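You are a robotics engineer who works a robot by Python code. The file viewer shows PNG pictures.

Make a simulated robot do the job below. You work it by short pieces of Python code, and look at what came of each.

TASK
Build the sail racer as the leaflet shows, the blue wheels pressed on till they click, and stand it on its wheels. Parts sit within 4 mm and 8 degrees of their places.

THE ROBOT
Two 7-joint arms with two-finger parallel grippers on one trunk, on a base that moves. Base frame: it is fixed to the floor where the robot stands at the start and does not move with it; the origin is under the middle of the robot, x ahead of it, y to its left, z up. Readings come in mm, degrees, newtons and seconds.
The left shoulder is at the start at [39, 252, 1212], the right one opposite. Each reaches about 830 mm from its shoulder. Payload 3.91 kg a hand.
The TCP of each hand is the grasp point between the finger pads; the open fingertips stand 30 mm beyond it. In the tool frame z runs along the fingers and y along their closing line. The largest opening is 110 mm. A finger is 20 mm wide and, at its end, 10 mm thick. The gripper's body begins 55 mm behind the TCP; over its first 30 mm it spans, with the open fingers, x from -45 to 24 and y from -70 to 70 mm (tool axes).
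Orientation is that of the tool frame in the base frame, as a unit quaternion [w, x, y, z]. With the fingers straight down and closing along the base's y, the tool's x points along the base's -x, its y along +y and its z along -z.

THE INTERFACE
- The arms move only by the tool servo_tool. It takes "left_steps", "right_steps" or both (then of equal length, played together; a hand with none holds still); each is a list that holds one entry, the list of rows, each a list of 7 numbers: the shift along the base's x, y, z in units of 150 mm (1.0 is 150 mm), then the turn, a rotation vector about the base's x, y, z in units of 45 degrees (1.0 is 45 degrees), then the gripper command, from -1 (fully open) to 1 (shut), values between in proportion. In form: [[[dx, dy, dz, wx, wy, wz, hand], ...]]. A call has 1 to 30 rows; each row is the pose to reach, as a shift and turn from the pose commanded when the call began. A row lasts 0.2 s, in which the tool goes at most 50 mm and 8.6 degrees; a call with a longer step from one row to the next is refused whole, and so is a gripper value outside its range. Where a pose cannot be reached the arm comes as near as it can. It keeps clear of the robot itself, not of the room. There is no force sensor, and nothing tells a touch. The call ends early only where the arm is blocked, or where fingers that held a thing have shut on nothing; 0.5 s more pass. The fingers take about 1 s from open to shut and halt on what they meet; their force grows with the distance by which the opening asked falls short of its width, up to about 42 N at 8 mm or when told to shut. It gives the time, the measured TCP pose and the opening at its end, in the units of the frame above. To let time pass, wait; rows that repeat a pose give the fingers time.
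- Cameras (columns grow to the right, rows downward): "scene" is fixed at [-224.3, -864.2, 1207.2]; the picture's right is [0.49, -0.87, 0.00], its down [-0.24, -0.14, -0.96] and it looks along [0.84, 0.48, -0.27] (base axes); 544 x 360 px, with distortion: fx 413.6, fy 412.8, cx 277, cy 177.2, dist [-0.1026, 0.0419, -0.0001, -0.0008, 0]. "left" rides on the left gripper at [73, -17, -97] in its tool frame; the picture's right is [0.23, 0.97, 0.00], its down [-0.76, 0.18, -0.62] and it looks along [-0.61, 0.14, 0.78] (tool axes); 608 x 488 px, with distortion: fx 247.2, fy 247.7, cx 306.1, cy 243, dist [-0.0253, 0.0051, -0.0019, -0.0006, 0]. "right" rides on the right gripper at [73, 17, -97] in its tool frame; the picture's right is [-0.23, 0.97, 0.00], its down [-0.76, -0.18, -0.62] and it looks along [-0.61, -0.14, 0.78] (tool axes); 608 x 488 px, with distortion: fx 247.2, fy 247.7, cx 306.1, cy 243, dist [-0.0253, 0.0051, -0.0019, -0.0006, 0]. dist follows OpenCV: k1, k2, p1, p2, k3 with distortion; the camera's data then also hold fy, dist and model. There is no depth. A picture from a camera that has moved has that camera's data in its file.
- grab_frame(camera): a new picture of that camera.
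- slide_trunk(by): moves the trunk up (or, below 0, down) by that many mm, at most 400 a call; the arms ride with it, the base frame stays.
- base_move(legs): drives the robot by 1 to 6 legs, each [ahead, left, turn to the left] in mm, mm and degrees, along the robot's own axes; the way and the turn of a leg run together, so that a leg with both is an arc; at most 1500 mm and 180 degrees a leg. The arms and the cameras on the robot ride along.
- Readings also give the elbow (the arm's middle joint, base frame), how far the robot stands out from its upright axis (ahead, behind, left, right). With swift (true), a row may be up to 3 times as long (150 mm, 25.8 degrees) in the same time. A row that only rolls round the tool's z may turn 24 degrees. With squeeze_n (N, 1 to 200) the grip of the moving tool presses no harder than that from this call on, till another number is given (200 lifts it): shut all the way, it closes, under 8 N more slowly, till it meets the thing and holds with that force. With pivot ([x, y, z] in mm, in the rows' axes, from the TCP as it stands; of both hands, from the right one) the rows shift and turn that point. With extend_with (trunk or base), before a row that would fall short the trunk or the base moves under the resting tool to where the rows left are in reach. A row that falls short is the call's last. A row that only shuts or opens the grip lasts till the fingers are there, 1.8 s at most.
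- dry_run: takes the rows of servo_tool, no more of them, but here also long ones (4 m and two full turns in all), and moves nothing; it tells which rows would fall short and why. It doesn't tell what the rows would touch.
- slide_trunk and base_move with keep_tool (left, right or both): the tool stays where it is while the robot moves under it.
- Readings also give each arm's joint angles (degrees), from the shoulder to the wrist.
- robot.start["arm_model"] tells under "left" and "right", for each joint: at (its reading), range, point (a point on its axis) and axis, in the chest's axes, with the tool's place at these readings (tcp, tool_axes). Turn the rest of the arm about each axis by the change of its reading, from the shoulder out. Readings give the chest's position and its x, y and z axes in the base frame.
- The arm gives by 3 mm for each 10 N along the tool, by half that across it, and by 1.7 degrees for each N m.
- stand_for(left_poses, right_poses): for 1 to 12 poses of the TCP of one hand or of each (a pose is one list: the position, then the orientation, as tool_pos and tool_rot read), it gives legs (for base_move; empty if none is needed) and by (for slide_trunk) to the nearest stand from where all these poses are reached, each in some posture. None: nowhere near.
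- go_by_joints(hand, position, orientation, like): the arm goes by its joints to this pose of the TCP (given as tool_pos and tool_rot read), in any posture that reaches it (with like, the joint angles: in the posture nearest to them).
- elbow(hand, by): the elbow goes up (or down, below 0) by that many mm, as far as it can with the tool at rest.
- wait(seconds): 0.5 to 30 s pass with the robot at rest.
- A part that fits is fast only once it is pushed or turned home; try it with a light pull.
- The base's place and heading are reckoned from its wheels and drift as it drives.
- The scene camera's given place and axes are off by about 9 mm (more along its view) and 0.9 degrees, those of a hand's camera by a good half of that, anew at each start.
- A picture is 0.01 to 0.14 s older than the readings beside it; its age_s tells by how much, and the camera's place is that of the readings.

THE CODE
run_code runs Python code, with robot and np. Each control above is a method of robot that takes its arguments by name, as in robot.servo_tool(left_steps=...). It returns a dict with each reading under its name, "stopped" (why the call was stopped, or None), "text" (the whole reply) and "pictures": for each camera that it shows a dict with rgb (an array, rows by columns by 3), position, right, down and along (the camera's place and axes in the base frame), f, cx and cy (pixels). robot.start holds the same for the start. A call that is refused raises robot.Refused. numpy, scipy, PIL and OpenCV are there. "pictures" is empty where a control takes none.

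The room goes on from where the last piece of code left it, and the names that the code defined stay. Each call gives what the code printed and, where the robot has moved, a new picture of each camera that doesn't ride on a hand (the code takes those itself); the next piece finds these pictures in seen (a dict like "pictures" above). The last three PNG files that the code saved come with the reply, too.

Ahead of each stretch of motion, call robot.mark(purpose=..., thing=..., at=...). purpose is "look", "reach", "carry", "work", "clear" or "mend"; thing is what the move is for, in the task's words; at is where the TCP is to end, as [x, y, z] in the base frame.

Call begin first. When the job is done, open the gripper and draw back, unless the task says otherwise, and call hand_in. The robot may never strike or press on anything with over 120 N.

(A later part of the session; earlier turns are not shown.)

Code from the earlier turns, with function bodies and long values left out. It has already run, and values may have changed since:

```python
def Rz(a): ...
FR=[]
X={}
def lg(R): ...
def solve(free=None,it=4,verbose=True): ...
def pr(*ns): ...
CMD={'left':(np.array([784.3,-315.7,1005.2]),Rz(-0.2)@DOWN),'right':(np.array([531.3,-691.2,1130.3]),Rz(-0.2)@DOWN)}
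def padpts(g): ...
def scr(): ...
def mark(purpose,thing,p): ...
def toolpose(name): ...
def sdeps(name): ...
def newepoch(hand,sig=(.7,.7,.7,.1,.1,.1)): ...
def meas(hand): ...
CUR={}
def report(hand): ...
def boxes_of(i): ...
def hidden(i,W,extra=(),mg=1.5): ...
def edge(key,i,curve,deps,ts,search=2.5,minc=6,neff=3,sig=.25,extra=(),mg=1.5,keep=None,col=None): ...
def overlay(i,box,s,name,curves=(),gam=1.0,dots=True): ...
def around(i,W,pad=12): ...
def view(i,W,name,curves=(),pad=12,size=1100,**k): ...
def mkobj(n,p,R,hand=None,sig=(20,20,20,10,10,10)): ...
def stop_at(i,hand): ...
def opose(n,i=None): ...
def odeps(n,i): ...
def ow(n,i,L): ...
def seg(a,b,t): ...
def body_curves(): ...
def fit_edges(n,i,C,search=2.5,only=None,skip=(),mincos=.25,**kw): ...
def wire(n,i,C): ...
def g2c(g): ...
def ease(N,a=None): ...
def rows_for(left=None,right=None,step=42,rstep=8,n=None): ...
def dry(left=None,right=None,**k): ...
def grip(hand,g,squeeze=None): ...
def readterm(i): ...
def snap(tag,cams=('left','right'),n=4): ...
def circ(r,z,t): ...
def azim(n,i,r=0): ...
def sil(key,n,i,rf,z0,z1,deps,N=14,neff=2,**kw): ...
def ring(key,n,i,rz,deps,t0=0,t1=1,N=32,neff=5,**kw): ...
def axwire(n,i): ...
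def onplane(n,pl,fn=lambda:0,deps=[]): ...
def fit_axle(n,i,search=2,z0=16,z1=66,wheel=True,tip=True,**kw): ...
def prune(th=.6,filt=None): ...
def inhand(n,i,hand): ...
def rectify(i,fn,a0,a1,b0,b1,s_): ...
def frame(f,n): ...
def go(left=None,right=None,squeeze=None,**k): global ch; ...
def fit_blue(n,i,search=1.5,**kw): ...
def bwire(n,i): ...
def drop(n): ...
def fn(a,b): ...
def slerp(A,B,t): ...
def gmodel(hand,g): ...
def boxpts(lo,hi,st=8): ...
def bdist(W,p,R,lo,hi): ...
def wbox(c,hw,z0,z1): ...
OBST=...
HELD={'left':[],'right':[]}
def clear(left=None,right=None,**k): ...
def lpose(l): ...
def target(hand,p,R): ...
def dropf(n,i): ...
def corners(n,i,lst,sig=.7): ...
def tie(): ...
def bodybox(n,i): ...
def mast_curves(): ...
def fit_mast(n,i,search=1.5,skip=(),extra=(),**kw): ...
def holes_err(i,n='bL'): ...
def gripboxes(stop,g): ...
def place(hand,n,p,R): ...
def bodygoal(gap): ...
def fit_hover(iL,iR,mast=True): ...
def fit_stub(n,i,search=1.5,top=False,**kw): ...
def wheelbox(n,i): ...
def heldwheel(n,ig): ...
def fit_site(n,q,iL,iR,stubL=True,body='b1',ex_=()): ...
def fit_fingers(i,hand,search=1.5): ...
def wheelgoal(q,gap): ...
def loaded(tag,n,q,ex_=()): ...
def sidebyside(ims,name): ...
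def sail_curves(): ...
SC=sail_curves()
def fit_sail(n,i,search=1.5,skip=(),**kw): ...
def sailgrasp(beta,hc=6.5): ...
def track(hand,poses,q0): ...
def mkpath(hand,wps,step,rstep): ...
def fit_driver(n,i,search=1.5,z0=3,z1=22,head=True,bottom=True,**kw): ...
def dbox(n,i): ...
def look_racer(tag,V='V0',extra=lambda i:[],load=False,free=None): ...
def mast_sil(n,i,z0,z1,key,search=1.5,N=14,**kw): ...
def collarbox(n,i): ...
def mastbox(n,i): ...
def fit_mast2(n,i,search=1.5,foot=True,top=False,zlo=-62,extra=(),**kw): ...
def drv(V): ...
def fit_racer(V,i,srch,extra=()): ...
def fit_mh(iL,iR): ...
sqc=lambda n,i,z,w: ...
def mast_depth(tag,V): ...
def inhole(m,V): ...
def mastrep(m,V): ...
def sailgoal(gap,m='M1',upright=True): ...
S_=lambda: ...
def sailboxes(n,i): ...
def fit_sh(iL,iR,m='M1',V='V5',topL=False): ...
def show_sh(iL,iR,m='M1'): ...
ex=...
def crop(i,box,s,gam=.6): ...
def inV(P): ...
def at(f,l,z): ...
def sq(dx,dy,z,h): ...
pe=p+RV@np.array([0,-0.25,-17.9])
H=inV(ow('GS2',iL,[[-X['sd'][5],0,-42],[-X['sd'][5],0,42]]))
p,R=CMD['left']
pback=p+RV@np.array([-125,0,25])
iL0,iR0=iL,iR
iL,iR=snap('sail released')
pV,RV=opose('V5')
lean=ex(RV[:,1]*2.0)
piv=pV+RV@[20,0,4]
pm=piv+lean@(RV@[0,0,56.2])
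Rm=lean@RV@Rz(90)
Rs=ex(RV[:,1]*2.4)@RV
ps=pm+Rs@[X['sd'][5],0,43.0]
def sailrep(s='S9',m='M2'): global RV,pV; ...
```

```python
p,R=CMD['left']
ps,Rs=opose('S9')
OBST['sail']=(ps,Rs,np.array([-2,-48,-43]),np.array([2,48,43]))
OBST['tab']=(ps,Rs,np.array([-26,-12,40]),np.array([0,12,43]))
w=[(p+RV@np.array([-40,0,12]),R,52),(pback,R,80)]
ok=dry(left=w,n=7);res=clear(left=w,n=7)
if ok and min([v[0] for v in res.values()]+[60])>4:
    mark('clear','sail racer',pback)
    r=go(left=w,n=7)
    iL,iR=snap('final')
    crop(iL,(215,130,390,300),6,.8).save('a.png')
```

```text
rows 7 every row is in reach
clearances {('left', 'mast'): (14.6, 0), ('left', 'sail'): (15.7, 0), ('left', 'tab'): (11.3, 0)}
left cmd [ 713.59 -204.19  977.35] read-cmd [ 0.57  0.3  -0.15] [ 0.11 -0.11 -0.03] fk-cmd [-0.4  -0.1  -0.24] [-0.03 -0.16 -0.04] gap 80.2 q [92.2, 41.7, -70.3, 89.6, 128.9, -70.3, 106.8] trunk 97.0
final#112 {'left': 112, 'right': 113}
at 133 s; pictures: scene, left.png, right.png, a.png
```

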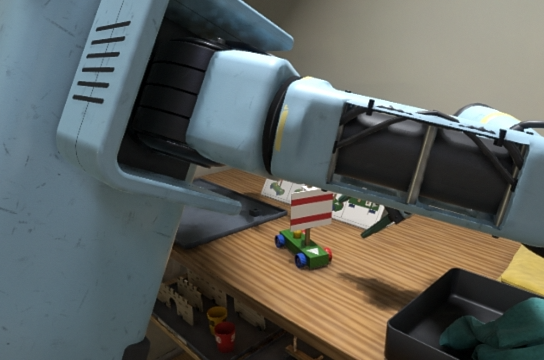

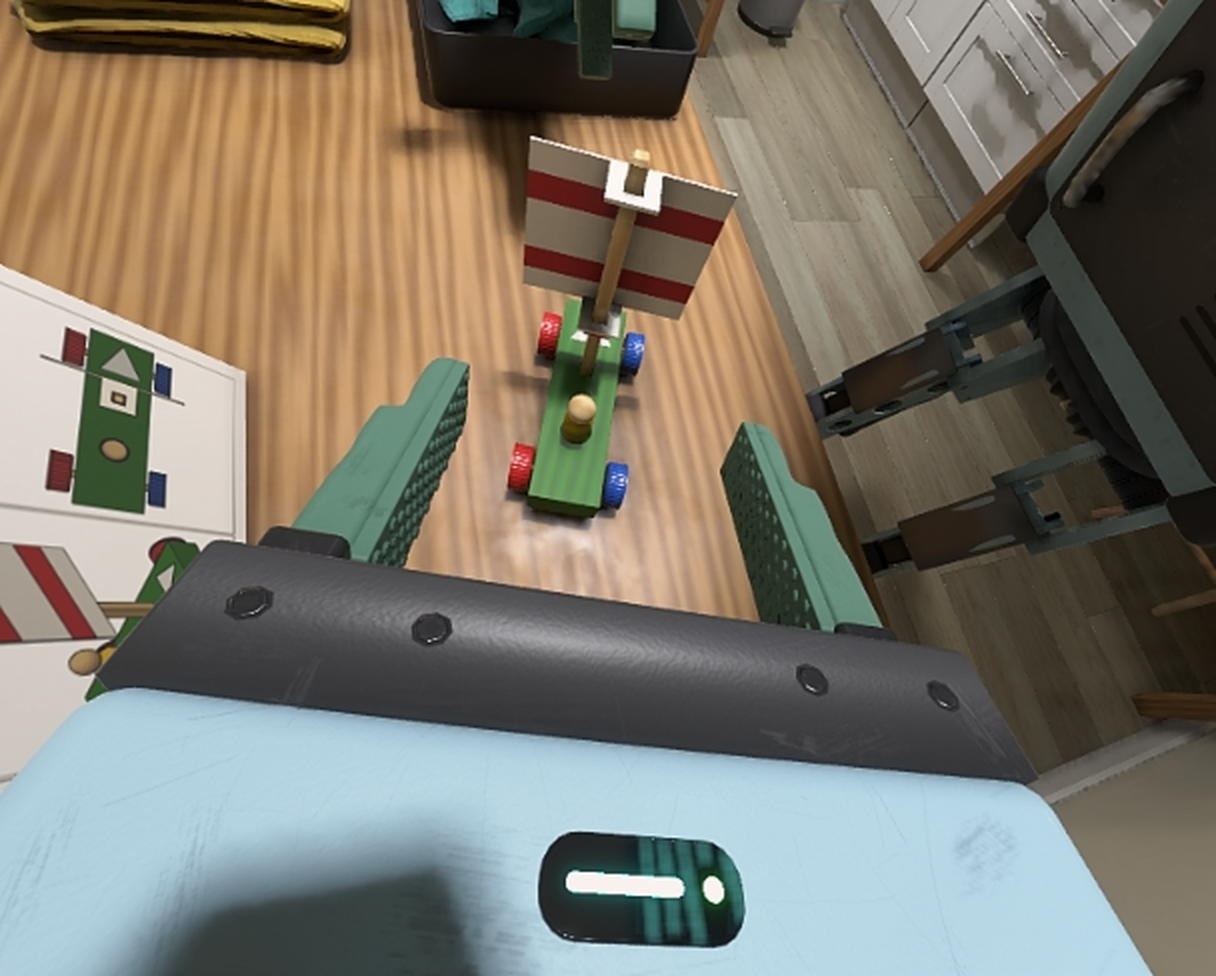

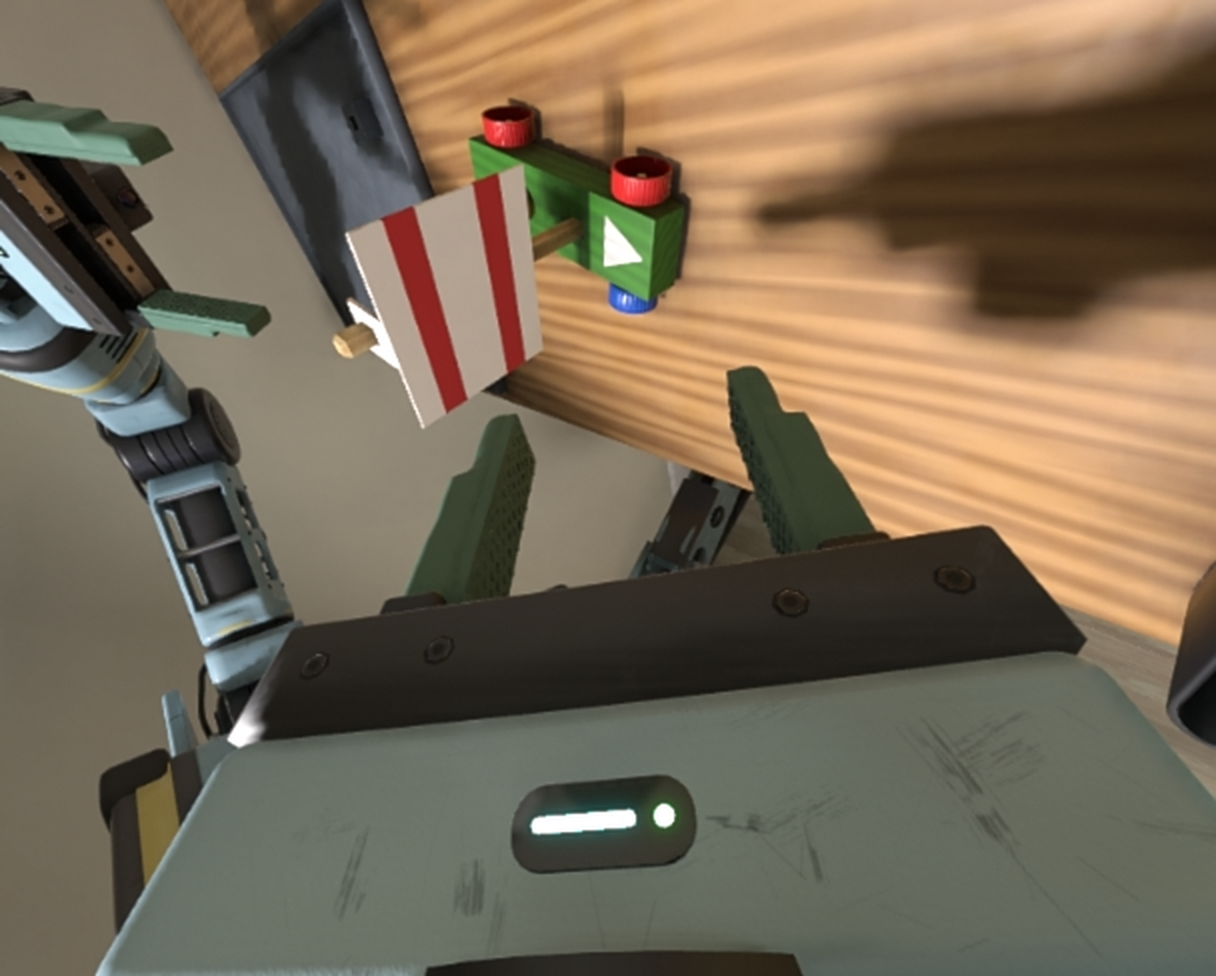

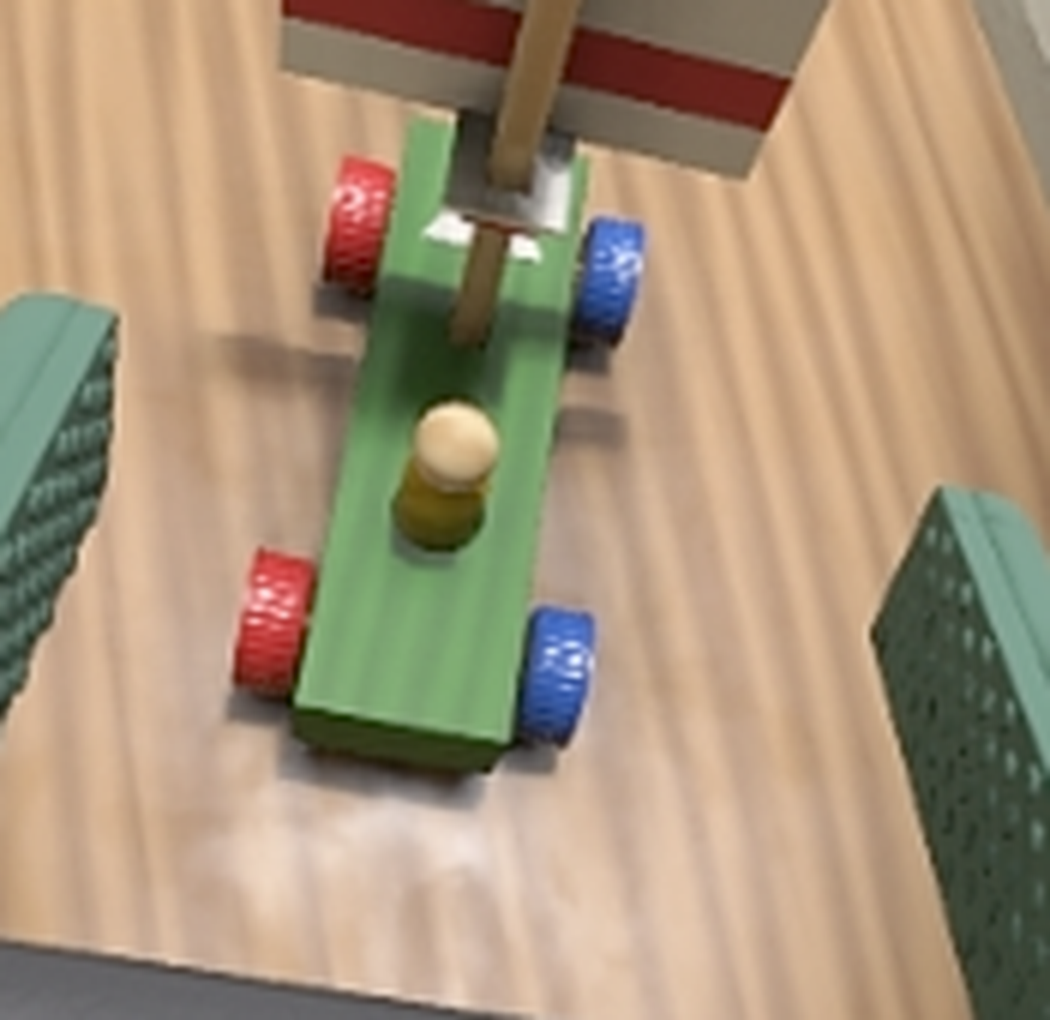

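```python
for srch in(3,2,1.2):
    fit_sail('S9',iL,srch,mg=.5,minc=5);fit_sail('S9',iR,srch,mg=1)
    for i in(iL,iR):
        fit_mast2('M2',i,min(srch,2),zlo=-44,top=True,mg=.5,extra=sailboxes('S9',i))
        fit_racer('V5',i,min(srch,2),[mastbox('M2',i),collarbox('M2',i)]+sailboxes('S9',i))
    solve(verbose=False)
prune();solve();mastrep('M2','V5');sailrep();print('body',pV,RV[:,2])
a=FR[111]['pic']['rgb'][45:220,160:350].mean(2).astype(np.float32);b=robot.grab_frame(camera='right')['pictures']['right']['rgb'][45:220,160:350].mean(2).astype(np.float32)
import cv2
print('drift px',cv2.phaseCorrelate(a,b))
sidebyside([crop(iL,(10,150,110,270),7,.8),crop(iL,(235,60,385,270),4,.8)],'a.png')
```

```text
pruned [('S9', 110, ('h', 1, 1, 0)), ('S9', 112, ('te', -1, -1)), ('S9', 112, ('h', -1, 1, 1)), ('S9', 113, ('h', -1, 1, 1)), ('S9', 113, ('h', 1, 1, 2)), ('S9', 113, ('h', 1, 1, 3)), ('S9', 113, ('fe', 1))]
cost 2784.3 terms 1578
mast vs body [-0.02  3.07  0.09] [[20.324729890747875, 0.12826739705807338, 12.11006463155781], [28.25766482336727, 0.19143148022944298, 159.89729193369465]]
sail axis in racer [[22.61, -0.18, 59.76], [25.16, -0.08, 102.68], [27.7, 0.02, 145.61]] turn [-0.12  3.39  0.61]
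sail axis in mast [[-0.27, -0.33, -0.3], [-0.03, -0.24, 42.7], [0.21, -0.16, 85.7]] turn [-0.11  0.32  0.51]
body [ 673.01 -320.4   797.53] [-0.  0.  1.]
drift px ((-0.08805706859146767, -0.015983292225840273), 0.7744790147852014)
at 133 s; pictures: a.png
```

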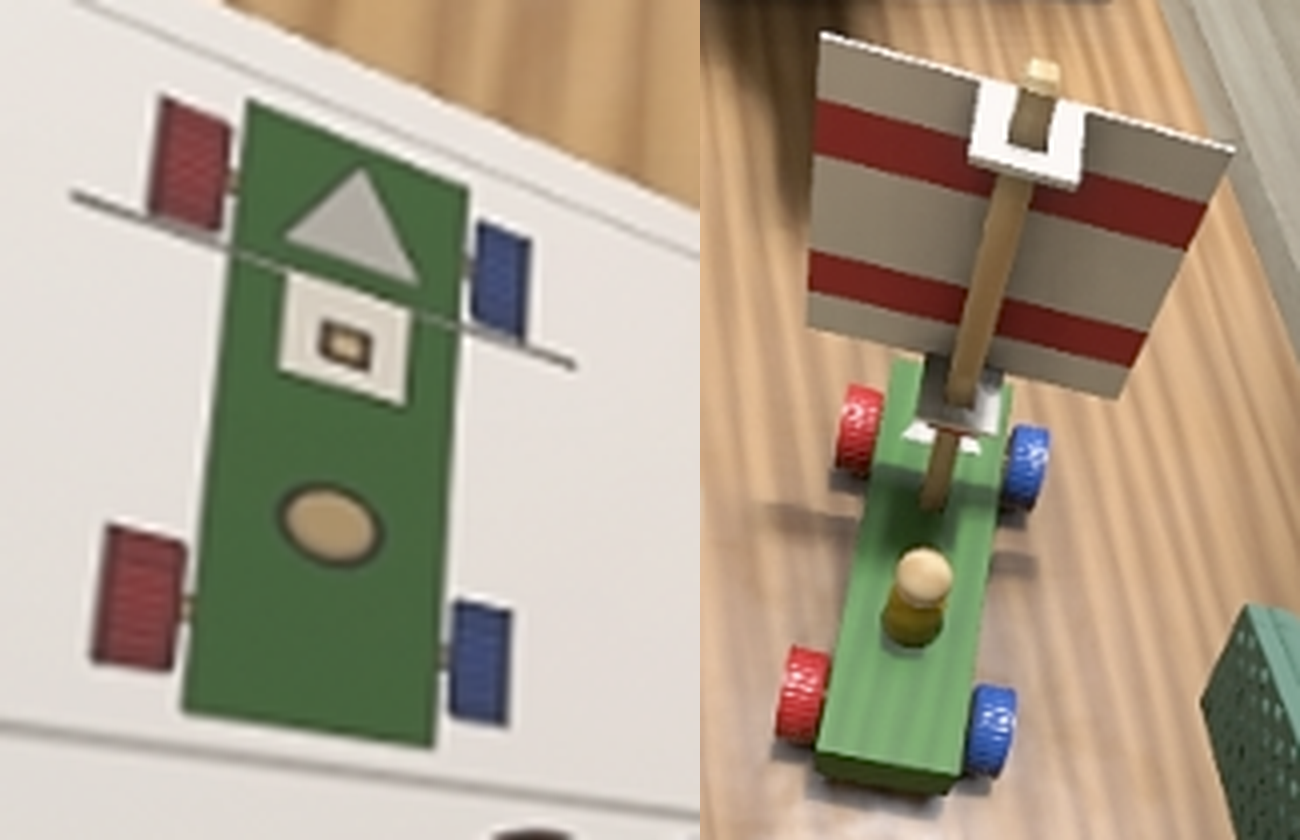

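Request:
hand_in()

```text
Handed in.
```

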